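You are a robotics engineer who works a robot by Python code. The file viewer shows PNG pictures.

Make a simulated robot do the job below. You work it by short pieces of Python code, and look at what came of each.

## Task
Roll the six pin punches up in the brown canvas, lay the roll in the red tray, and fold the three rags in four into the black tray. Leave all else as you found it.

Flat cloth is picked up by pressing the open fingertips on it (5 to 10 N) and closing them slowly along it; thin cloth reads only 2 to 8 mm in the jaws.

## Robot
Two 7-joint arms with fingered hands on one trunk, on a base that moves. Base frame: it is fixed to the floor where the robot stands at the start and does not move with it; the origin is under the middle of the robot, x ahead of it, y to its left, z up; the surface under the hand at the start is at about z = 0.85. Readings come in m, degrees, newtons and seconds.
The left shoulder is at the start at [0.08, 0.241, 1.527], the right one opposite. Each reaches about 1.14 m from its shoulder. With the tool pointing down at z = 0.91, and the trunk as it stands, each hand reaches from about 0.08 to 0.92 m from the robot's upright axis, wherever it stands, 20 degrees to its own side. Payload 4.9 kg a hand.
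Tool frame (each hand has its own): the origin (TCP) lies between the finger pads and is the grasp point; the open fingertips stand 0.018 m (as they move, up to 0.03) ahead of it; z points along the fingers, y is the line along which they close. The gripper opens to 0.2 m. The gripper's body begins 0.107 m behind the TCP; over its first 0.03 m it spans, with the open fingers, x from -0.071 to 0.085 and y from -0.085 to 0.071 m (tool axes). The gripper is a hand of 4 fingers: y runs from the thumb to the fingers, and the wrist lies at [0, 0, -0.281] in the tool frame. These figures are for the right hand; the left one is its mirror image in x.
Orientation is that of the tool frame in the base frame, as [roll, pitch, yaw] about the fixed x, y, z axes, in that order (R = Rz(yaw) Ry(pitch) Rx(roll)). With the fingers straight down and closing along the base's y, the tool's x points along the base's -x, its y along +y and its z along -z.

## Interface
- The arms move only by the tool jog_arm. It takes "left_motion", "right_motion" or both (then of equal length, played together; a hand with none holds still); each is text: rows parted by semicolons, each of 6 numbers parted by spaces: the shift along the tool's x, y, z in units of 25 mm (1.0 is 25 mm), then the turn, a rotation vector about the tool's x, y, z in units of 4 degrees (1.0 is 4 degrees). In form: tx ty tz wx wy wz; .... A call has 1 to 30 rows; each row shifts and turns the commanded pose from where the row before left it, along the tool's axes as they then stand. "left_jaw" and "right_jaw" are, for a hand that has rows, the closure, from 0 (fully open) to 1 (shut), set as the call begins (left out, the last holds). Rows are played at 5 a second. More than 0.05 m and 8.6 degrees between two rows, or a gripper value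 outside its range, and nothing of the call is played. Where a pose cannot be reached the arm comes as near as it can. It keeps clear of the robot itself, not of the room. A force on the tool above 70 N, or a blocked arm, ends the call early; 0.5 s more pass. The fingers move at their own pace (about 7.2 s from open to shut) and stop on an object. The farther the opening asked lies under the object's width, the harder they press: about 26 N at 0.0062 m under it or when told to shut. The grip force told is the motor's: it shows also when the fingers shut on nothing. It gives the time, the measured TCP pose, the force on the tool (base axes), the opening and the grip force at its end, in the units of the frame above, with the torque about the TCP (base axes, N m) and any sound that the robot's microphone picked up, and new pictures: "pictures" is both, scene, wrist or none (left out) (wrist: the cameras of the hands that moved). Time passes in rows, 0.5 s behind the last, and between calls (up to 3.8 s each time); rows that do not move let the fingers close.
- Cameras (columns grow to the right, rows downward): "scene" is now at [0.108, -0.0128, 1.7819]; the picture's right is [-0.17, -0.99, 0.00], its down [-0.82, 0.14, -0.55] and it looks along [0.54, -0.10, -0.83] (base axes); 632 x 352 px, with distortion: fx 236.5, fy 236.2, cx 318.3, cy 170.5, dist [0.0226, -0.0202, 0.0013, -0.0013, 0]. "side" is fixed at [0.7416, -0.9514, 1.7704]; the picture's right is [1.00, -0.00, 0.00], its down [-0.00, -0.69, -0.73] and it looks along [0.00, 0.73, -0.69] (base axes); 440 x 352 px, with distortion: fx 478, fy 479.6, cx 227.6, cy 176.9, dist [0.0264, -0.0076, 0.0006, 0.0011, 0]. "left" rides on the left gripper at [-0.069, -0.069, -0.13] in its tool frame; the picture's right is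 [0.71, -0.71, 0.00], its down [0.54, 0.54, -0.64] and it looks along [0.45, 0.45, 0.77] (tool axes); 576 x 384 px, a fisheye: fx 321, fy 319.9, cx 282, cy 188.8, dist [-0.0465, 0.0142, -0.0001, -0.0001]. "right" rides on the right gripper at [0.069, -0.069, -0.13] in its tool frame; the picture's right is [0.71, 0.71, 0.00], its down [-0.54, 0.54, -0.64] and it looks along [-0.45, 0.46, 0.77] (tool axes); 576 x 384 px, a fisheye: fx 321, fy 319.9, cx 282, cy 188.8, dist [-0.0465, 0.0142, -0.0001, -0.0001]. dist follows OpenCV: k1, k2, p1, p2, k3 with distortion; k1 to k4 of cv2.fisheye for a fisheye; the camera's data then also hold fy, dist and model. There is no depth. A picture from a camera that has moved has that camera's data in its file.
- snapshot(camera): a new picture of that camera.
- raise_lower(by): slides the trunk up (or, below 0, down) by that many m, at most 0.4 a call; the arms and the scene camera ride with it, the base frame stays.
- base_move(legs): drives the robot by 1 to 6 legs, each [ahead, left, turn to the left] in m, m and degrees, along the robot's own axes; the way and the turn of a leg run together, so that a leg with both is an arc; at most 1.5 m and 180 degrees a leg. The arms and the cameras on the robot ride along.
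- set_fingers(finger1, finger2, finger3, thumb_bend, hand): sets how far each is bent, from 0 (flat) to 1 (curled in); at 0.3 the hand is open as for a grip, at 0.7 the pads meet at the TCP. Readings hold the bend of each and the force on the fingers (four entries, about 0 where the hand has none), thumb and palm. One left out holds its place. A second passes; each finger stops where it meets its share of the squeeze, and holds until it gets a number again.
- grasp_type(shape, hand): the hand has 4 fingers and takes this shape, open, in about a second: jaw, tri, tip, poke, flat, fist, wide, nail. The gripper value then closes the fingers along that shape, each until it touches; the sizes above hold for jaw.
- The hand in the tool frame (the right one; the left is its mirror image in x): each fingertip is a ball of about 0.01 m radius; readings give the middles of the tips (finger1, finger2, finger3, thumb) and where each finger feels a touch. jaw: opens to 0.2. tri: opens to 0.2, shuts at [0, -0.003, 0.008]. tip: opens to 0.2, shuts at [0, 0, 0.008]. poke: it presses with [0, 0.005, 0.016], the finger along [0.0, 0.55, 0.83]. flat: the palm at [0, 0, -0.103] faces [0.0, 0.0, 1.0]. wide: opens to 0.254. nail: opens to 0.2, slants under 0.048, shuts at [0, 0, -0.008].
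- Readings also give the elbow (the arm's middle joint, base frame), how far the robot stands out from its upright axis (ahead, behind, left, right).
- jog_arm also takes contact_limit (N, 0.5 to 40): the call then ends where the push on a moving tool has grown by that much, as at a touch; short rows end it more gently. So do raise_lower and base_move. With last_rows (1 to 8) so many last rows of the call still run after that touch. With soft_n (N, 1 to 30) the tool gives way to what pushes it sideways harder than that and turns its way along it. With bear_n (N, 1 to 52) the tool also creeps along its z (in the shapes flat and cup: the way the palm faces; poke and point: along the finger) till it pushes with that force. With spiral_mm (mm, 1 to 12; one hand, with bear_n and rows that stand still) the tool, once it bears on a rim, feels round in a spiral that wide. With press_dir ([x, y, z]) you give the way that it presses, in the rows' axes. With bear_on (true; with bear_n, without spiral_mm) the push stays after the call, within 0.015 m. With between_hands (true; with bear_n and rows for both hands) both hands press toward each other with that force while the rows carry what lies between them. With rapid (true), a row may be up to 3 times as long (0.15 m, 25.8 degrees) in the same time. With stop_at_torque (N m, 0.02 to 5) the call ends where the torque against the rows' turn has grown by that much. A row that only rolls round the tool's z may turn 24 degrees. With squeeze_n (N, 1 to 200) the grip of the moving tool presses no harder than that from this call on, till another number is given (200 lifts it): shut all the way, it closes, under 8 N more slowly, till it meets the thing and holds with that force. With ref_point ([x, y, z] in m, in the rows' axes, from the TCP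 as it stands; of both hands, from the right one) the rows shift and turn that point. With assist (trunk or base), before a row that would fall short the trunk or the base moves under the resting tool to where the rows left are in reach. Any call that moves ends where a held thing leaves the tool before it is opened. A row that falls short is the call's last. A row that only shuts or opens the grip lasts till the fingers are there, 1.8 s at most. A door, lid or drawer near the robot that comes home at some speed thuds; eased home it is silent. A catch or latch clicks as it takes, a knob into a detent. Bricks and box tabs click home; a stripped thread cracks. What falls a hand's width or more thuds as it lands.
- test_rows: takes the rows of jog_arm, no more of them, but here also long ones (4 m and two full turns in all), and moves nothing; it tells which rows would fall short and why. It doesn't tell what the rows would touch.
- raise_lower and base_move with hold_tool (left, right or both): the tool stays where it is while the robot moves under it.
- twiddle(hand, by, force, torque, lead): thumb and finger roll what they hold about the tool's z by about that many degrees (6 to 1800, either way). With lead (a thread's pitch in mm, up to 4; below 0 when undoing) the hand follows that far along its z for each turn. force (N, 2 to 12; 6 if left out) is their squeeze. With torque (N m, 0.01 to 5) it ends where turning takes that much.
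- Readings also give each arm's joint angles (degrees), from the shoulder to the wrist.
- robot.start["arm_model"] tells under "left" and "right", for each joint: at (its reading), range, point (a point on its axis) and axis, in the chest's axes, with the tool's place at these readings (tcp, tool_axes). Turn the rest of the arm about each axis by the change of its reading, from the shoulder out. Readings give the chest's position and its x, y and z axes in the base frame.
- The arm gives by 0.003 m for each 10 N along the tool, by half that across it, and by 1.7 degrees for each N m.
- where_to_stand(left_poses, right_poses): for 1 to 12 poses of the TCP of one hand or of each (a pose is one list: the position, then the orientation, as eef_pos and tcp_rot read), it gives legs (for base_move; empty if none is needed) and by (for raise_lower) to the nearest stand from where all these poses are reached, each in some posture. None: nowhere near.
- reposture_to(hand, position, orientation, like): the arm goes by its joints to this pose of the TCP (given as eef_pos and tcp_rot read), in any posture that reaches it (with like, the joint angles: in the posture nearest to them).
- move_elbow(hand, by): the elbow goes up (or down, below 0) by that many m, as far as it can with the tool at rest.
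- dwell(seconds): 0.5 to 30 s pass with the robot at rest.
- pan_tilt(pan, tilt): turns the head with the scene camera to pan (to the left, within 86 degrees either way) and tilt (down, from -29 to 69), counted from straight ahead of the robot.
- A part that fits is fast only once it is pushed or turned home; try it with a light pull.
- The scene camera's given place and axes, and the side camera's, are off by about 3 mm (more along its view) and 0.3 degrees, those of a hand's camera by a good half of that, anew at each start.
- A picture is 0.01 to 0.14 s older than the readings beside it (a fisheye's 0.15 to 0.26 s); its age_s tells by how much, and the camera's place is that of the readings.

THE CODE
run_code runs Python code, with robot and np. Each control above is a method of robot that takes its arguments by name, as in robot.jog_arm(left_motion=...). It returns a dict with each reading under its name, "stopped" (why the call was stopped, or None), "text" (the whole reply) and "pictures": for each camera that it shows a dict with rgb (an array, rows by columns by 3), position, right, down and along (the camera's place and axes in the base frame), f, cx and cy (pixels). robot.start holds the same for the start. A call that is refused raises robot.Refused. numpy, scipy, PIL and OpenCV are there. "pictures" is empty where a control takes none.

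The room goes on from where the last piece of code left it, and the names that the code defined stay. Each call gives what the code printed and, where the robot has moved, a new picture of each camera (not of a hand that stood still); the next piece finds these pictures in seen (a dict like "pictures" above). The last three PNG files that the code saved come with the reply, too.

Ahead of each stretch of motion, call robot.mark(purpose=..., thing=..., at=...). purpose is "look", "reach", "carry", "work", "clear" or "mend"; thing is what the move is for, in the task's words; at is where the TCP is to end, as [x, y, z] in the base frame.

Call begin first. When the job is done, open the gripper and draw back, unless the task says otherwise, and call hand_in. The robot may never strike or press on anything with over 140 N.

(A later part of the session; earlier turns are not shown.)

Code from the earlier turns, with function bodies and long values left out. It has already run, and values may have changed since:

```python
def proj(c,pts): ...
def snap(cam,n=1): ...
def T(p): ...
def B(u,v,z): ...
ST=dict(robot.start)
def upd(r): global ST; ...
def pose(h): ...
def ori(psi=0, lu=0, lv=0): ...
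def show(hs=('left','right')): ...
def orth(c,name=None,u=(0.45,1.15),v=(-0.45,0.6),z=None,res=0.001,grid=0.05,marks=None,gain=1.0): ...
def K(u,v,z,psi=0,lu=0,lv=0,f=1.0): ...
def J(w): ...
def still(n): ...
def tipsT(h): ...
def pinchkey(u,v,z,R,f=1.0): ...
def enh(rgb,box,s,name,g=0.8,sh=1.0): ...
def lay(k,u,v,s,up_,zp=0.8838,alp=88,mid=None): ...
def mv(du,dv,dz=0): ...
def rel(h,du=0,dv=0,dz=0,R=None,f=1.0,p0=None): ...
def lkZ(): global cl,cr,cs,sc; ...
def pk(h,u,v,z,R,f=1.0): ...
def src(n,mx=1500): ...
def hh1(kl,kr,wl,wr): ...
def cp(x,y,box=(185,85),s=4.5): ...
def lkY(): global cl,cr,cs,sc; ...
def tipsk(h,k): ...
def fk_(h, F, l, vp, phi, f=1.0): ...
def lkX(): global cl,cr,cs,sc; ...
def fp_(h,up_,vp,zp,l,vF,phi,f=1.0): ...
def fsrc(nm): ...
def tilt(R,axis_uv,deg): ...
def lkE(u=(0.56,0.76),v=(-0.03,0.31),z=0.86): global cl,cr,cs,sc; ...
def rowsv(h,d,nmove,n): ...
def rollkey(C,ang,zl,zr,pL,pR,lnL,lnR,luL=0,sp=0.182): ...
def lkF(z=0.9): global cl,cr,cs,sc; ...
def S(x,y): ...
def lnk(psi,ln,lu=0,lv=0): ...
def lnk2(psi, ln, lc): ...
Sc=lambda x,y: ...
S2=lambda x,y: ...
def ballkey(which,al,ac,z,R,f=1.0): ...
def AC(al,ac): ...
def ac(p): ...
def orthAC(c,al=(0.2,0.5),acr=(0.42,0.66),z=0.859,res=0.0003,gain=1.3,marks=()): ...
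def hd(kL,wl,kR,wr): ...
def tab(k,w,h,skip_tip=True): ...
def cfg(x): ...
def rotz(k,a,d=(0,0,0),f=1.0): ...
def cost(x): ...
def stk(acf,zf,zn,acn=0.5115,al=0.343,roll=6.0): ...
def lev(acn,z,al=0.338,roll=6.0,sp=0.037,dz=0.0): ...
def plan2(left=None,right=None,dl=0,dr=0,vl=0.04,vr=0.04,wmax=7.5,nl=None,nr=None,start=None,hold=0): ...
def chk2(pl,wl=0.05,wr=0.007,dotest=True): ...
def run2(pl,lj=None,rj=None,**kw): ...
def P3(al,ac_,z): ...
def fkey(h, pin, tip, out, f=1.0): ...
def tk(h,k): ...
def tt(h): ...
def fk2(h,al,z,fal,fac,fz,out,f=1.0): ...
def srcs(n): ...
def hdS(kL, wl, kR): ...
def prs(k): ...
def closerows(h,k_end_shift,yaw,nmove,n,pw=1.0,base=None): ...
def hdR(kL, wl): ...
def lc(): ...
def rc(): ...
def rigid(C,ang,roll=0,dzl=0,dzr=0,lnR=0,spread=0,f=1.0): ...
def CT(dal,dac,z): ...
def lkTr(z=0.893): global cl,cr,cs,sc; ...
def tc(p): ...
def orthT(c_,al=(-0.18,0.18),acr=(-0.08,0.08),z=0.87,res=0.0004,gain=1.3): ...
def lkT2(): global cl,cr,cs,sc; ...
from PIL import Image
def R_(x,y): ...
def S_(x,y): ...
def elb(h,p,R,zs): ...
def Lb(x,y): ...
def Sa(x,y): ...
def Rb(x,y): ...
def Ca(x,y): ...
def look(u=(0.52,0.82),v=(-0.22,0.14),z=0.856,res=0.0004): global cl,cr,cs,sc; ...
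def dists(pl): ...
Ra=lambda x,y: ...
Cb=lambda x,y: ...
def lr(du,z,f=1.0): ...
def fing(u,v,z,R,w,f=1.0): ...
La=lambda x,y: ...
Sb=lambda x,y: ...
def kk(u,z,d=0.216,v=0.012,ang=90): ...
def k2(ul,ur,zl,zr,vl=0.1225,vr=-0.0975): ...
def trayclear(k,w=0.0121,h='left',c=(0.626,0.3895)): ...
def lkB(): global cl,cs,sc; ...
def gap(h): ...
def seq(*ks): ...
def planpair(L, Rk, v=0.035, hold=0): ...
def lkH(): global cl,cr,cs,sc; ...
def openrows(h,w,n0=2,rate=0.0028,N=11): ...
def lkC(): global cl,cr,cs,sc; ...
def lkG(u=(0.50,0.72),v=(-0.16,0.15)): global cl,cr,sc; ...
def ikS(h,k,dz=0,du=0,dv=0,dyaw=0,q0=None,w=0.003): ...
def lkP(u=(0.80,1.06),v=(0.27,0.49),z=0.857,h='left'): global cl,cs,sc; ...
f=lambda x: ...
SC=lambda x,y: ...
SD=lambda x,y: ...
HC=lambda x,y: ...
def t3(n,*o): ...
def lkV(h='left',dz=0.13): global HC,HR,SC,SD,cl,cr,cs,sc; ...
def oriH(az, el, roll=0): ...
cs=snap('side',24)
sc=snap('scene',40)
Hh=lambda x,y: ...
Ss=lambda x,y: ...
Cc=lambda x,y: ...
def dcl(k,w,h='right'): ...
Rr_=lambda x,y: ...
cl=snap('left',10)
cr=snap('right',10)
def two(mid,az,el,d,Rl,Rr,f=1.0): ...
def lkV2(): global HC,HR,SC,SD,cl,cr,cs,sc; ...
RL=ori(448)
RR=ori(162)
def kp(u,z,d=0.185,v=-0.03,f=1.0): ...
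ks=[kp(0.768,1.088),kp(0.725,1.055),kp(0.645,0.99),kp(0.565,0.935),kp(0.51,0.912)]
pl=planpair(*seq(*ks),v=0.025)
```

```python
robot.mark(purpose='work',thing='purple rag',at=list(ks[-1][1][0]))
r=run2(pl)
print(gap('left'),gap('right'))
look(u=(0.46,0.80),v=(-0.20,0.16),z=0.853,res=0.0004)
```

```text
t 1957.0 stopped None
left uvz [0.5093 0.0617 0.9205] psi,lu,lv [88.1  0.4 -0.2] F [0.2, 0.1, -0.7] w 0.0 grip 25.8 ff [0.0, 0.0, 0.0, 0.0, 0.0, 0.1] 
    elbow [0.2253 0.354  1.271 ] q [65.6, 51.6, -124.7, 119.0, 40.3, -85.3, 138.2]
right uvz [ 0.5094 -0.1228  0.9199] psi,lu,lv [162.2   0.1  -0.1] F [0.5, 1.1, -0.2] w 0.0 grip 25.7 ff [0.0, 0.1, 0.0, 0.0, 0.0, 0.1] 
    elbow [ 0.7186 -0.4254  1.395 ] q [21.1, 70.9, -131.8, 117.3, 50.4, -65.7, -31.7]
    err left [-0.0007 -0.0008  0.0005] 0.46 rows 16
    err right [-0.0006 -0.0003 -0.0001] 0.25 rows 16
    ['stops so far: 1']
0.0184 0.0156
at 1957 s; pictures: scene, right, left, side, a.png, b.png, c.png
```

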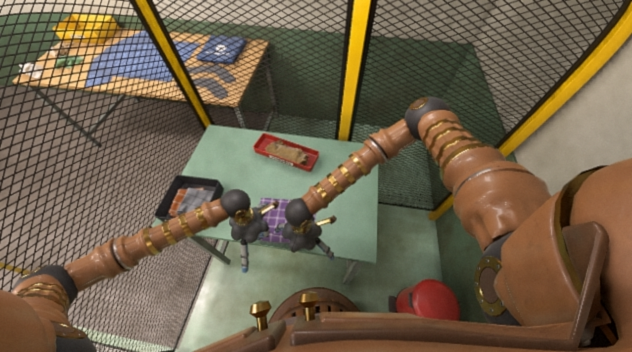

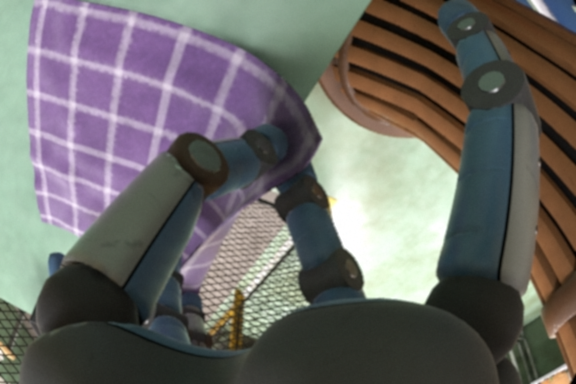

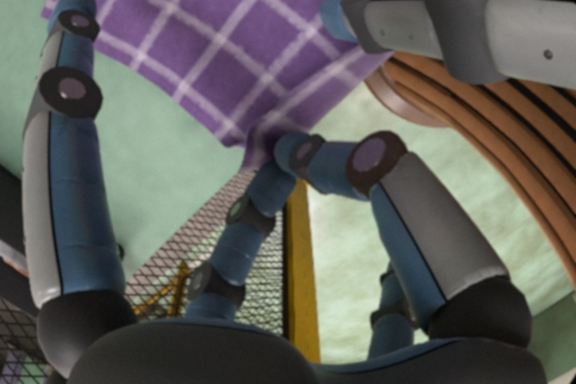

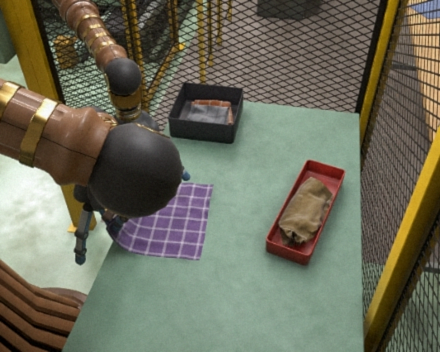

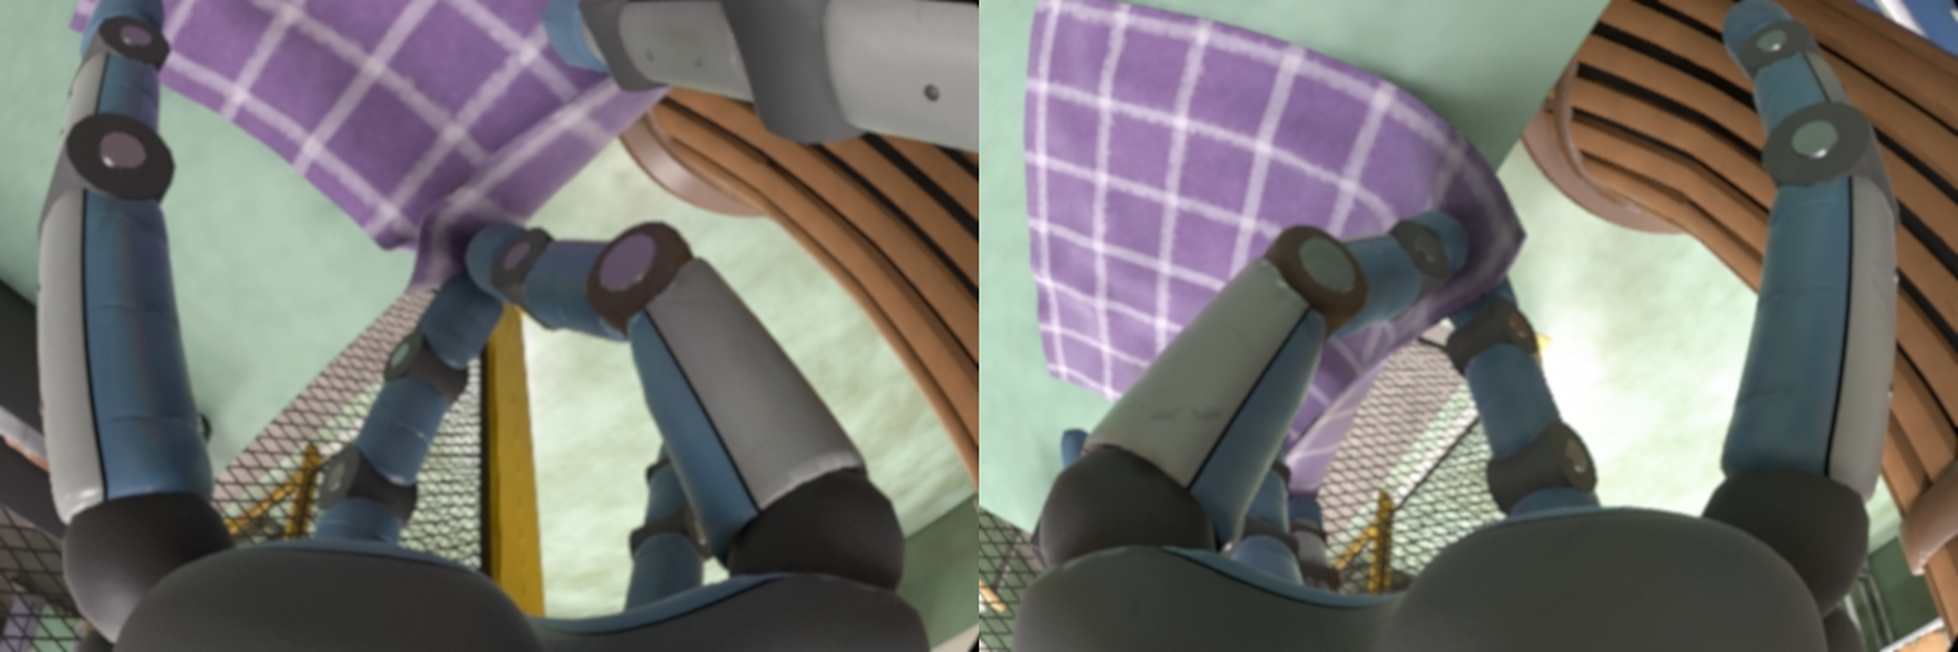

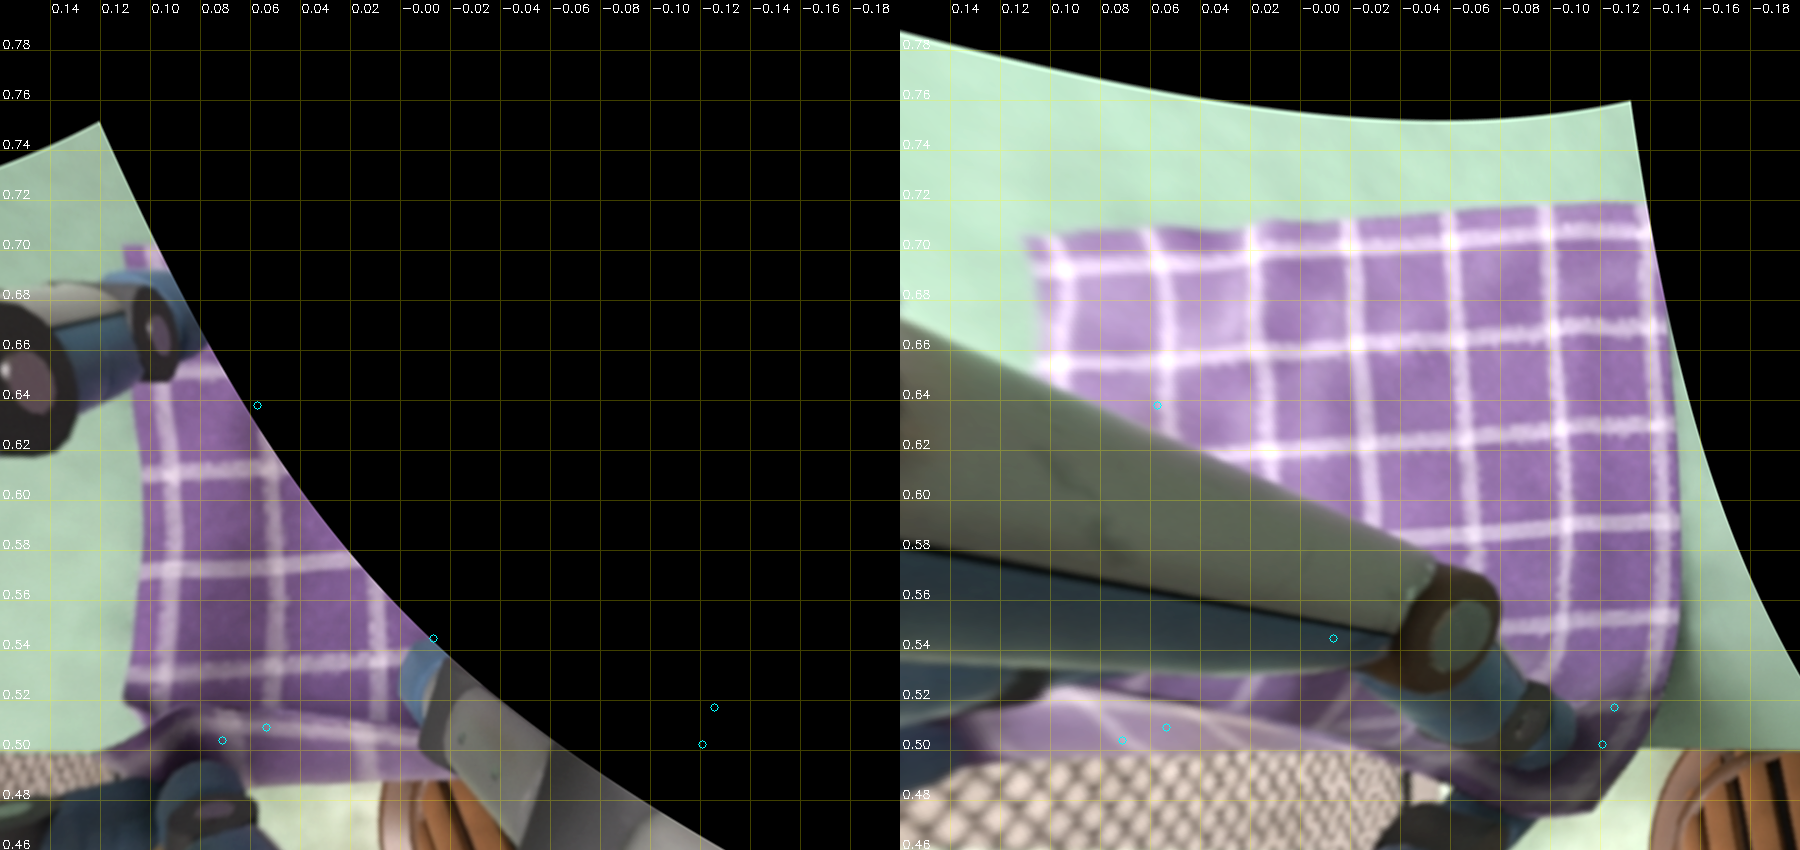

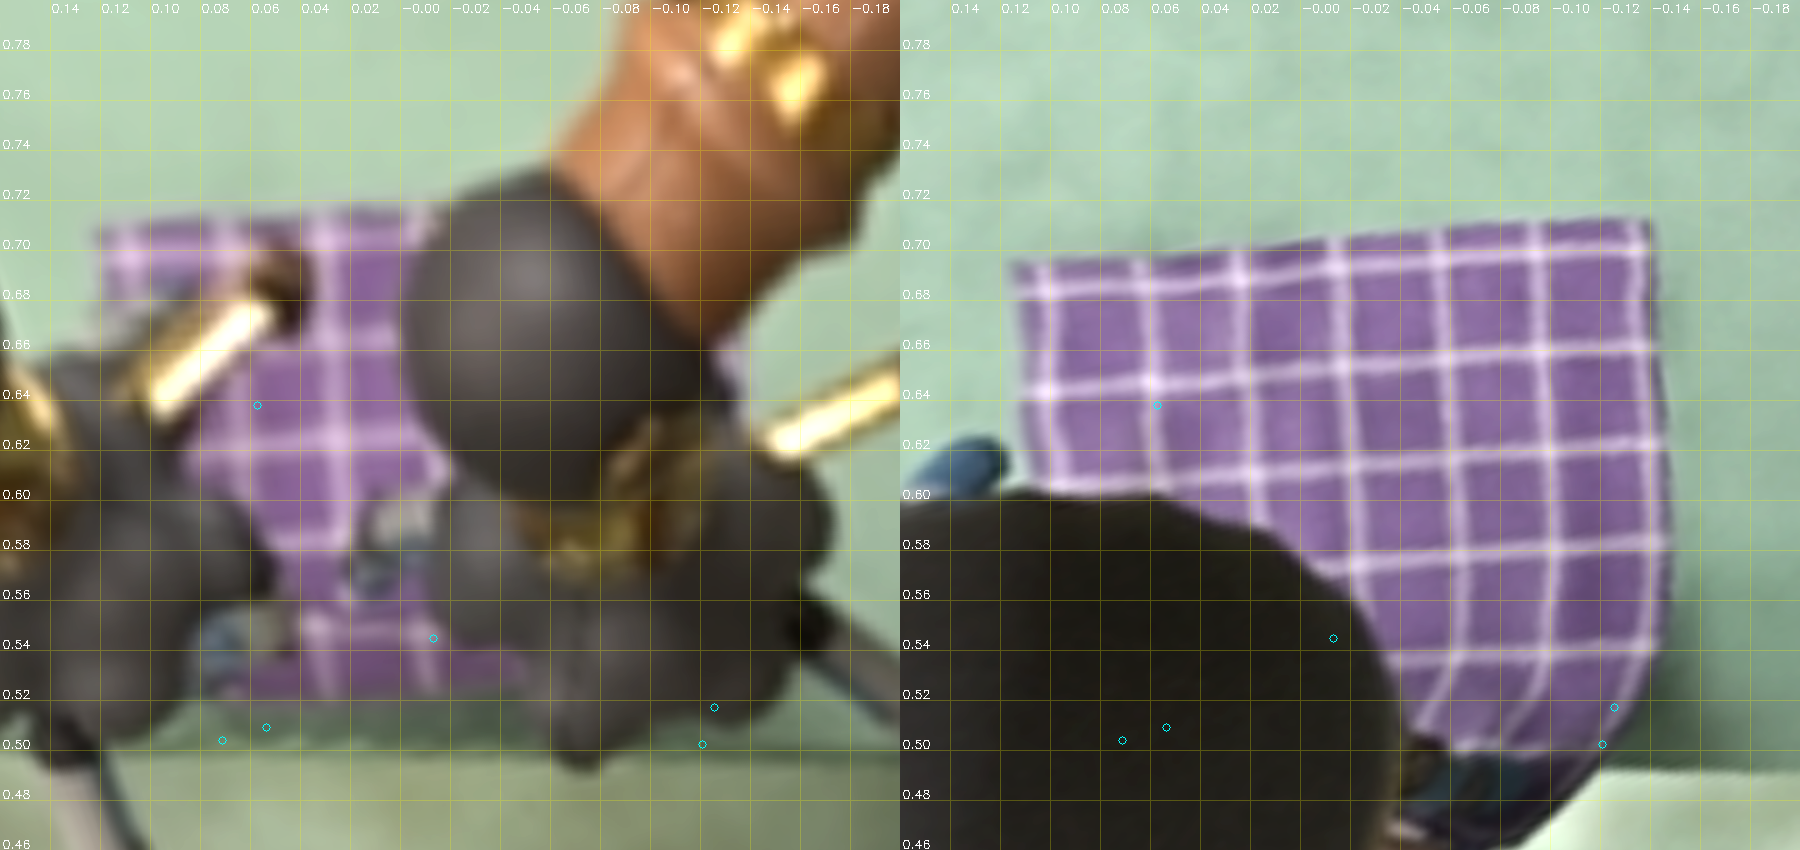

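```python
def kq(ul,ur,z,vl=0.0675,vr=-0.1175,f=1.0): return pinchkey(ul,vl,z,RL,f),pinchkey(ur,vr,z,RR,f)
ks=[kq(0.55,0.551,0.918,0.064,-0.121),kq(0.60,0.602,0.912,0.066,-0.119),kq(0.648,0.651,0.897),kq(0.672,0.676,0.882,f=0.7)]
pl=planpair(*seq(*ks),v=0.02)
dists(pl);chk2(pl,0.007,0.007)
robot.mark(purpose='work',thing='purple rag',at=list(ks[-1][1][0]))
r=run2(pl)
print(gap('left'),gap('right'),tipsT('left'),tipsT('right'))
look(u=(0.52,0.78),v=(-0.20,0.16),z=0.853,res=0.0004)
```

```text
d [185, 185, 185, 185, 185, 185, 185, 185, 185, 185, 185, 185]
hand-hand [15, 16, 16, 17, 17, 18, 18, 18, 19, 19, 19, 20]
left black,red,table,lf,bf [149.1  73.   21.  423.5 301.6] [11 11 11  9 11]
   elbow v 0.3 0.353 q [  44.   49. -105.   92.   48.  -80.  128.]
right black,red,table,lf,bf [257.1 132.8  21.  533.1 382.3] [ 9 11 11 10 11]
   elbow v -0.444 -0.426 q [  24.   75. -130.   97.   65.  -55.  -56.]
every row is in reach
t 1960.0 stopped None
left uvz [0.6728 0.0679 0.8911] psi,lu,lv [88.1 -0.4  0.2] F [-0.4, -2.2, -0.6] w 0.0 grip 25.9 ff [0.0, 0.1, 0.1, 0.0, 0.0, 0.0] 
    elbow [0.3372 0.3032 1.266 ] q [45.5, 49.2, -105.7, 94.3, 47.2, -80.5, 128.2]
right uvz [ 0.6769 -0.1184  0.8906] psi,lu,lv [161.9   0.   -0. ] F [-0.2, 0.0, 0.9] w 0.0 grip 26.6 ff [0.0, 0.0, 0.0, 0.0, 0.0, 0.0] 
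    elbow [ 0.7304 -0.4456  1.425 ] q [23.9, 74.9, -129.9, 98.8, 64.2, -55.1, -55.0]
    err left [0.0008 0.0004 0.0011] 0.46 rows 12
    err right [ 0.0009 -0.0009  0.0006] 0.1 rows 12
    ['stops so far: 1']
0.0184 0.0156 [array([0.8016, 0.0634, 0.8916]), array([0.6678, 0.0772, 0.8826]), array([0.5498, 0.072 , 0.8865]), array([0.6729, 0.0596, 0.8835])] [array([ 0.6411, -0.2282,  0.8849]), array([ 0.67  , -0.1163,  0.8789]), array([ 0.7128, -0.0089,  0.8842]), array([ 0.6847, -0.1214,  0.8799])]
at 1960 s; pictures: scene, right, left, side, a.png, b.png, c.png
```

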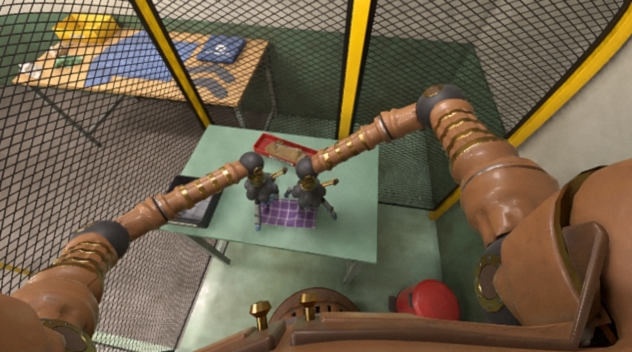

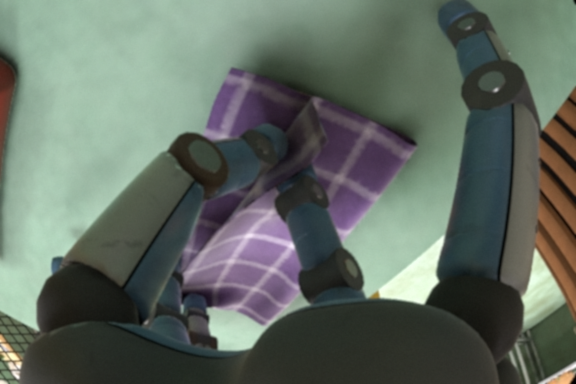

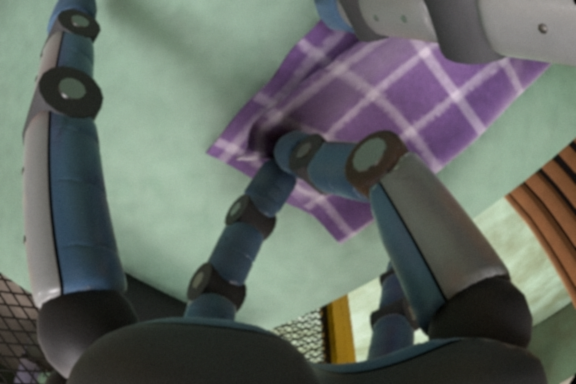

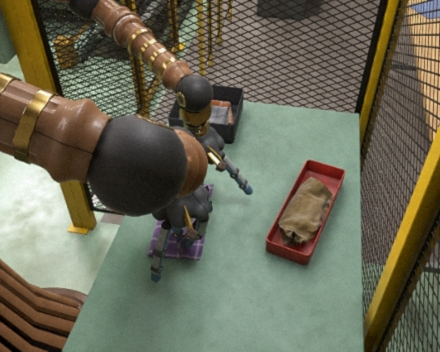

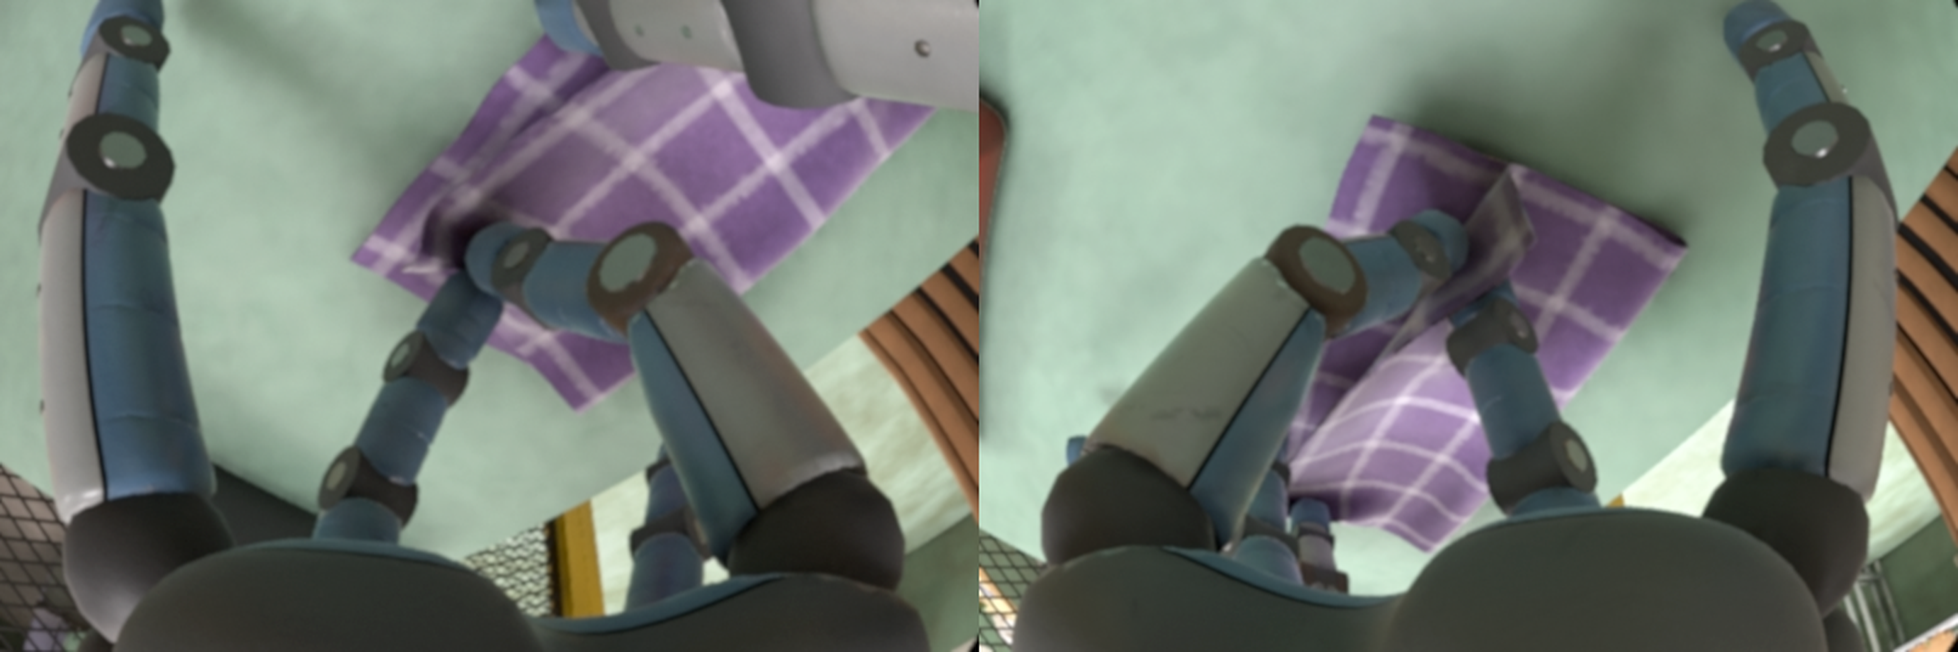

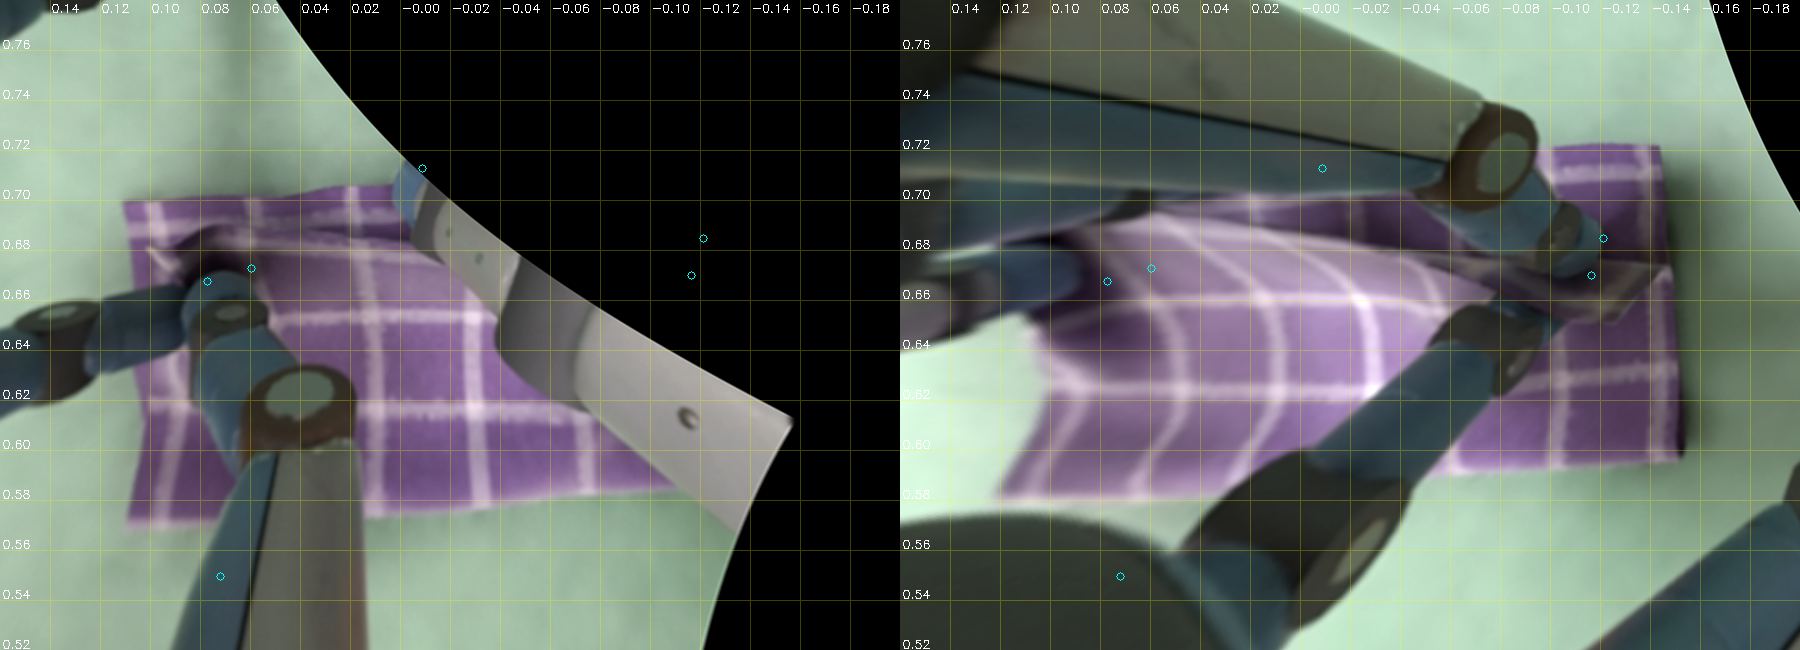

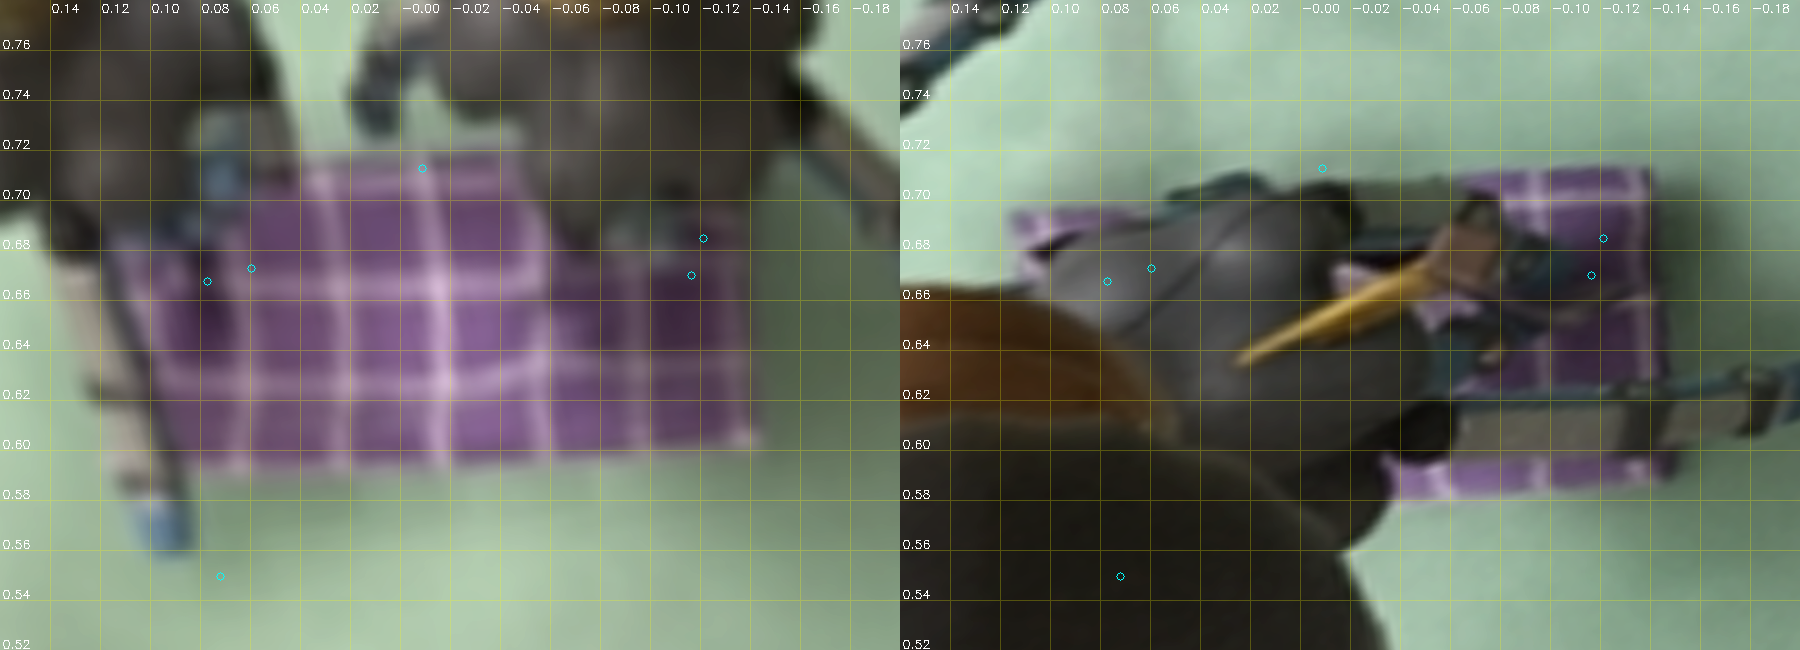

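```python
k=(pinchkey(0.679,0.068,0.8665,RL,0.5),pinchkey(0.679,-0.1165,0.874,RR,0.5))
pl=planpair([k[0]],[k[1]],v=0.015)
r=run2(pl)
robot.mark(purpose='clear',thing='purple rag',at=list(k[1][0]))
r=upd(robot.jog_arm(left_motion=still(8),right_motion=still(8),left_jaw=J(0.02),right_jaw=J(0.05)));show()
print(tipsT('left'),tipsT('right'))
look(u=(0.52,0.78),v=(-0.20,0.16),z=0.853,res=0.0004)
```

```text
t 1961.4 stopped None
left uvz [0.6794 0.0681 0.874 ] psi,lu,lv [88.1 -0.  -0.1] F [-1.5, -1.4, 1.3] w 0.0 grip 25.8 ff [0.0, 0.1, 0.0, 0.1, 0.0, 0.0] 
    elbow [0.3442 0.2933 1.261 ] q [43.8, 48.3, -105.0, 90.8, 46.9, -79.4, 127.0]
right uvz [ 0.6786 -0.1165  0.8817] psi,lu,lv [161.9  -0.1   0. ] F [0.1, 1.3, 0.2] w 0.0 grip 26.0 ff [0.0, 0.0, 0.0, 0.0, 0.0, 0.0] 
    elbow [ 0.7278 -0.442   1.418 ] q [23.5, 74.1, -130.1, 97.4, 64.0, -54.7, -55.5]
    err left [ 0.0004  0.0001 -0.0005] 0.14 rows 5
    err right [-0.0004 -0.     -0.0003] 0.14 rows 5
    ['stops so far: 1']
t 1964.0 stopped None
left uvz [0.6794 0.0678 0.8741] psi,lu,lv [88.1 -0.  -0.1] F [-1.5, -1.4, 1.2] w 0.0201 grip 0.1 ff [0.1, 0.0, 0.0, 0.0, 0.0, 0.0] 
    elbow [0.3442 0.2933 1.261 ] q [43.8, 48.3, -105.1, 90.9, 46.9, -79.4, 127.0]
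right uvz [ 0.6785 -0.1165  0.8817] psi,lu,lv [162.   -0.1   0. ] F [0.0, 1.4, 0.3] w 0.0502 grip 0.0 ff [0.0, 0.0, 0.0, 0.0, 0.0, 0.0] 
    elbow [ 0.7278 -0.442   1.418 ] q [23.5, 74.1, -130.1, 97.4, 64.1, -54.7, -55.6]
[array([0.8258, 0.0628, 0.8866]), array([0.6799, 0.0867, 0.866 ]), array([0.535 , 0.0721, 0.8856]), array([0.6794, 0.0474, 0.8665])] [array([ 0.6336, -0.2553,  0.8948]), array([ 0.6451, -0.106 ,  0.8739]), array([0.7229, 0.0216, 0.8934]), array([ 0.7116, -0.1267,  0.8731])]
at 1964 s; pictures: scene, right, left, side, a.png, b.png, c.png
```

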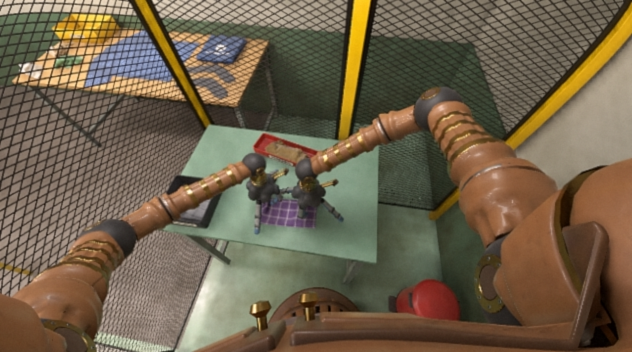

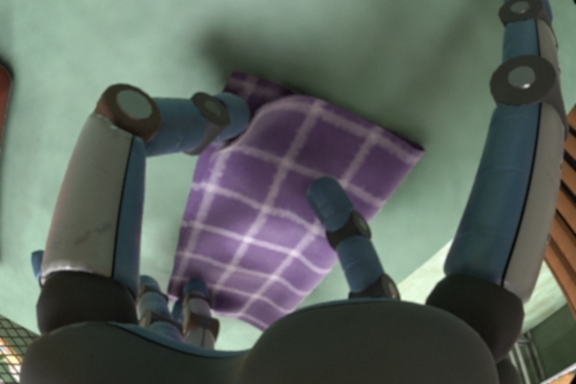

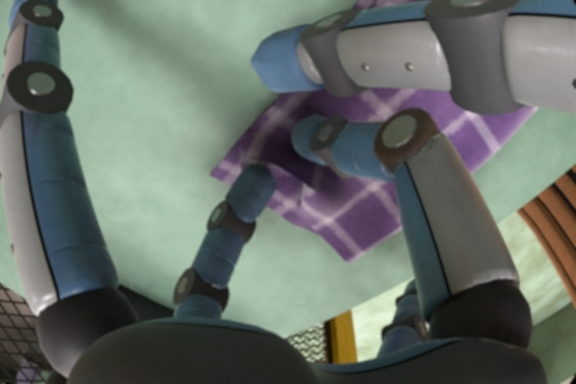

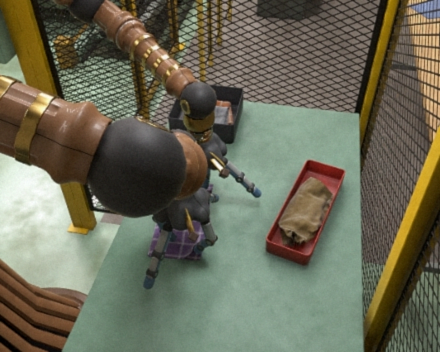

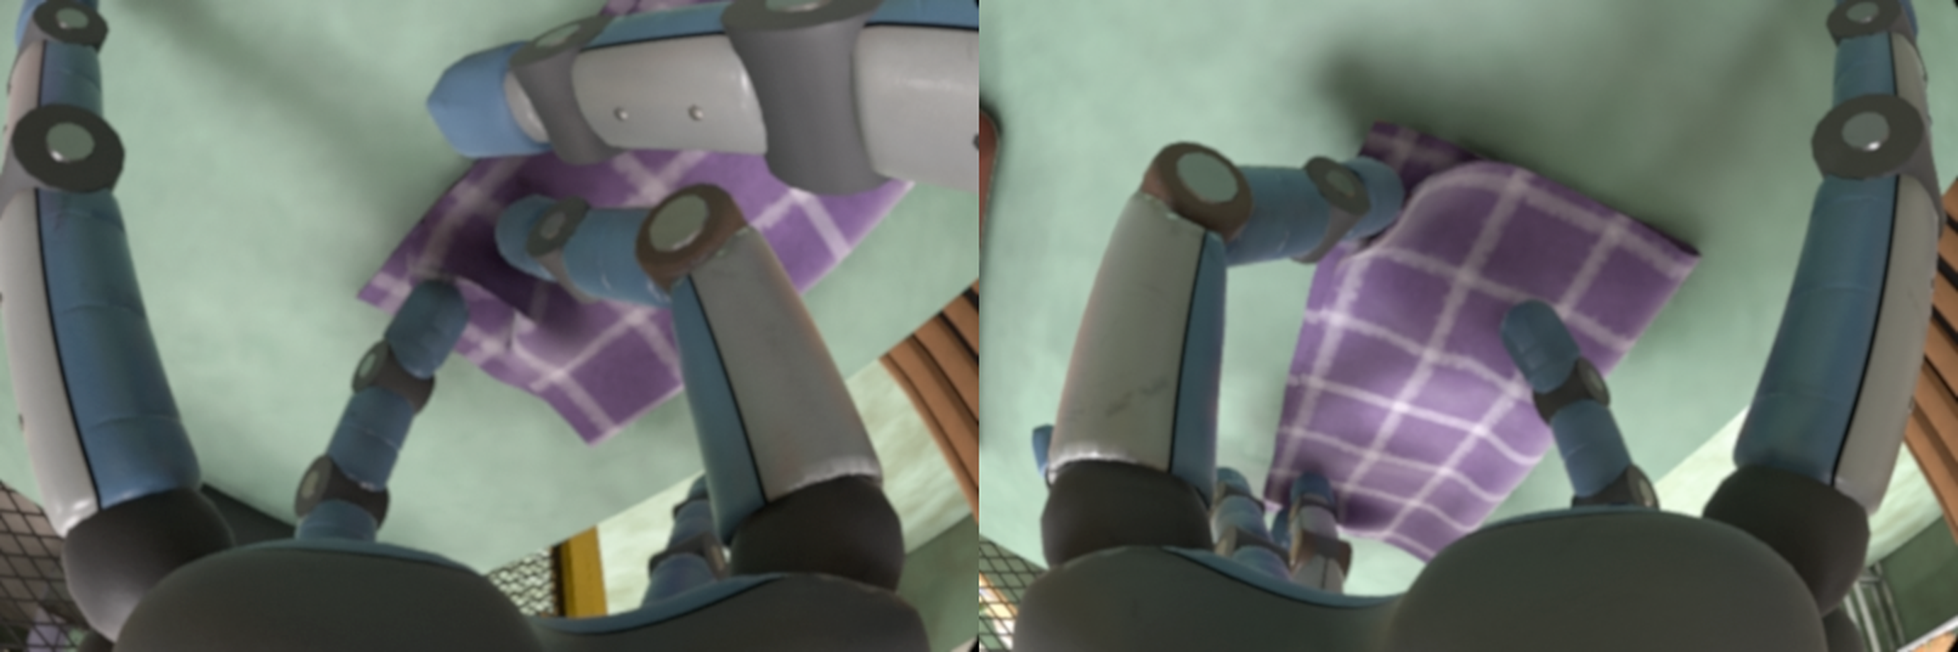

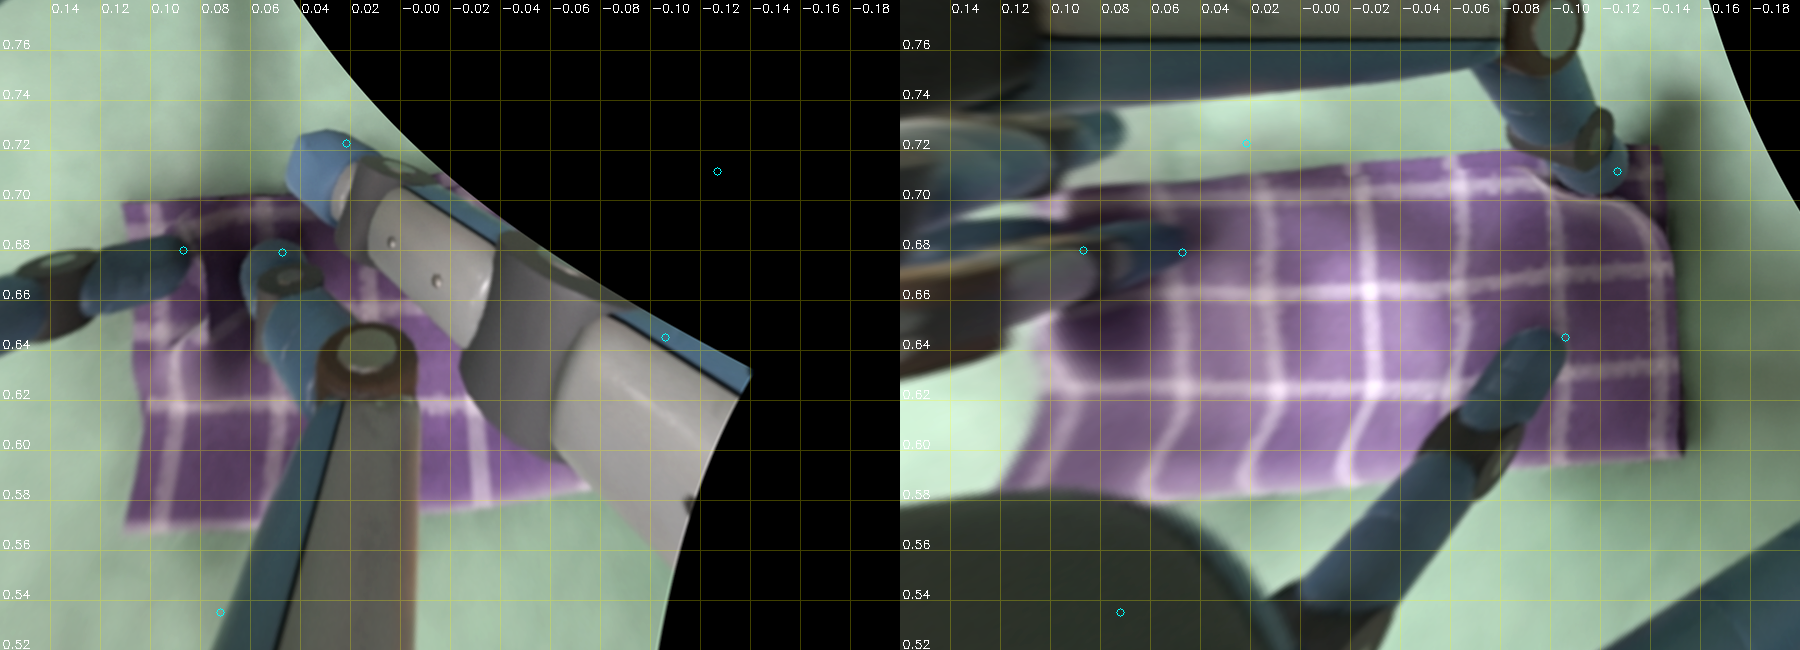

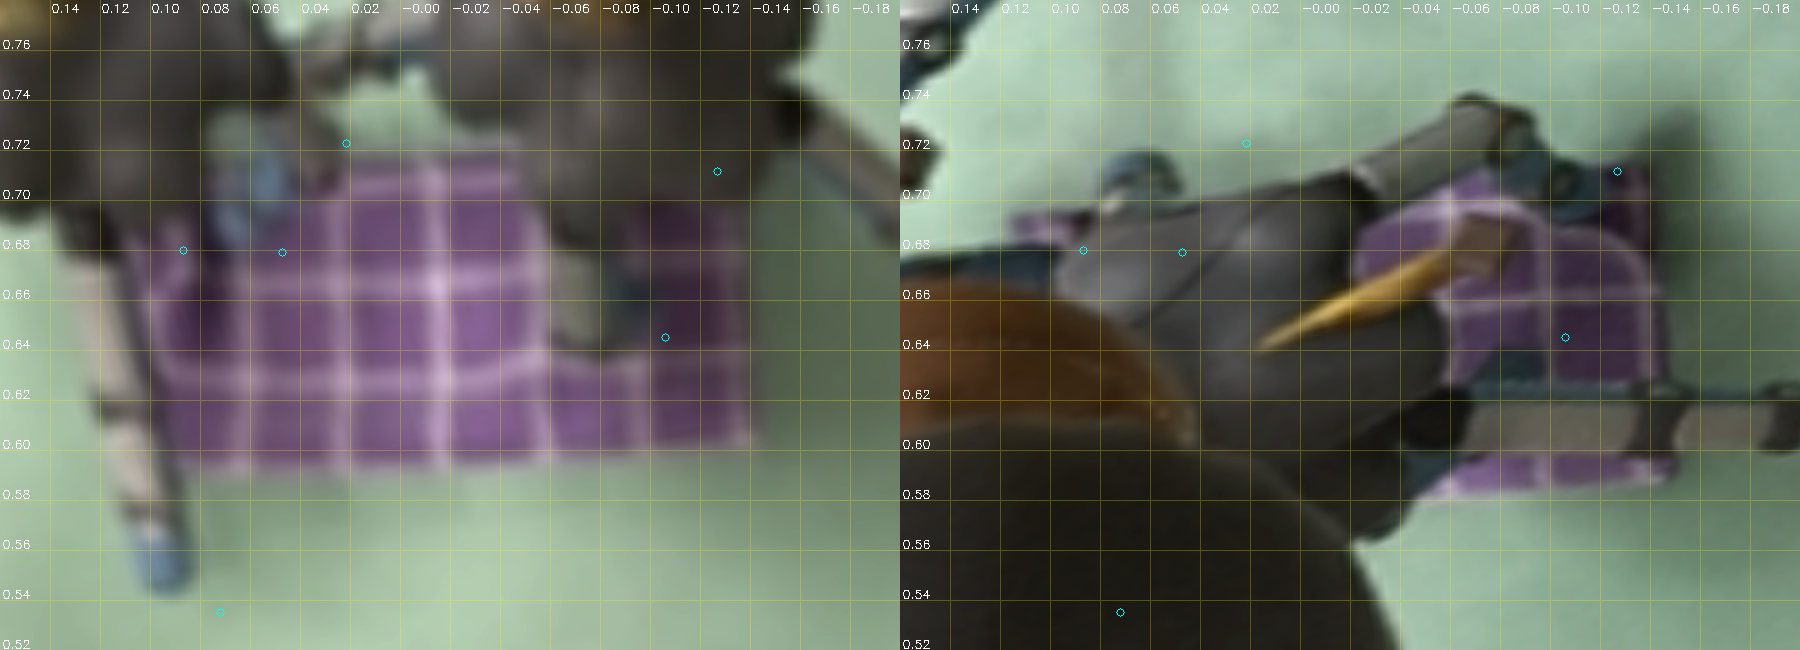

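```python
p,R=pose('right');t=T(p)
keys=[(B(t[0]+0.012,t[1]-0.008,t[2]+0.012),R,0.5),(B(t[0]+0.02,t[1]-0.03,0.93),R,1),K(0.70,-0.29,0.98,165)]
pl=plan2(right=keys,vr=0.035)
chk2(pl,0.02,0.05)
robot.mark(purpose='clear',thing='purple rag',at=list(keys[-1][0]))
r=run2(pl)
cl=snap('left',16);sc=snap('scene',24);cs=snap('side',16)
enh(cl['rgb'],(170,40,450,290),5.5,'a.png',g=0.55,sh=1.0)
Image.fromarray(np.hstack([orth(c,None,u=(0.54,0.76),v=(-0.18,0.15),z=0.854,res=0.00035,gain=1.3,grid=0.02,marks=tipsT('left')) for c in (cs,sc)])).save('b.png')
```

```text
hand-hand [18, 27, 21, 25, 39, 58, 82, 104, 114]
right black,red,table,lf,bf [259.1 119.1  24.1 534.8 348.1] [0 0 0 0 8]
   elbow v -0.603 -0.443 q [  44.   89. -135.  117.   65.  -51.  -65.]
every row is in reach
t 1966.8 stopped None
right uvz [ 0.7    -0.2901  0.9803] psi,lu,lv [165.   -0.2   0.3] F [0.2, 0.4, -2.9] w 0.0502 grip 0.0 ff [0.1, 0.1, 0.0, 0.0, 0.0, 0.1] 
    elbow [ 0.7109 -0.6178  1.517 ] q [46.2, 87.3, -133.0, 118.1, 63.1, -55.0, -65.2]
    err right [-0.     -0.0001  0.0003] 0.36 rows 9
    ['stops so far: 1']
at 1967 s; pictures: scene, right, side, a.png, b.png
```

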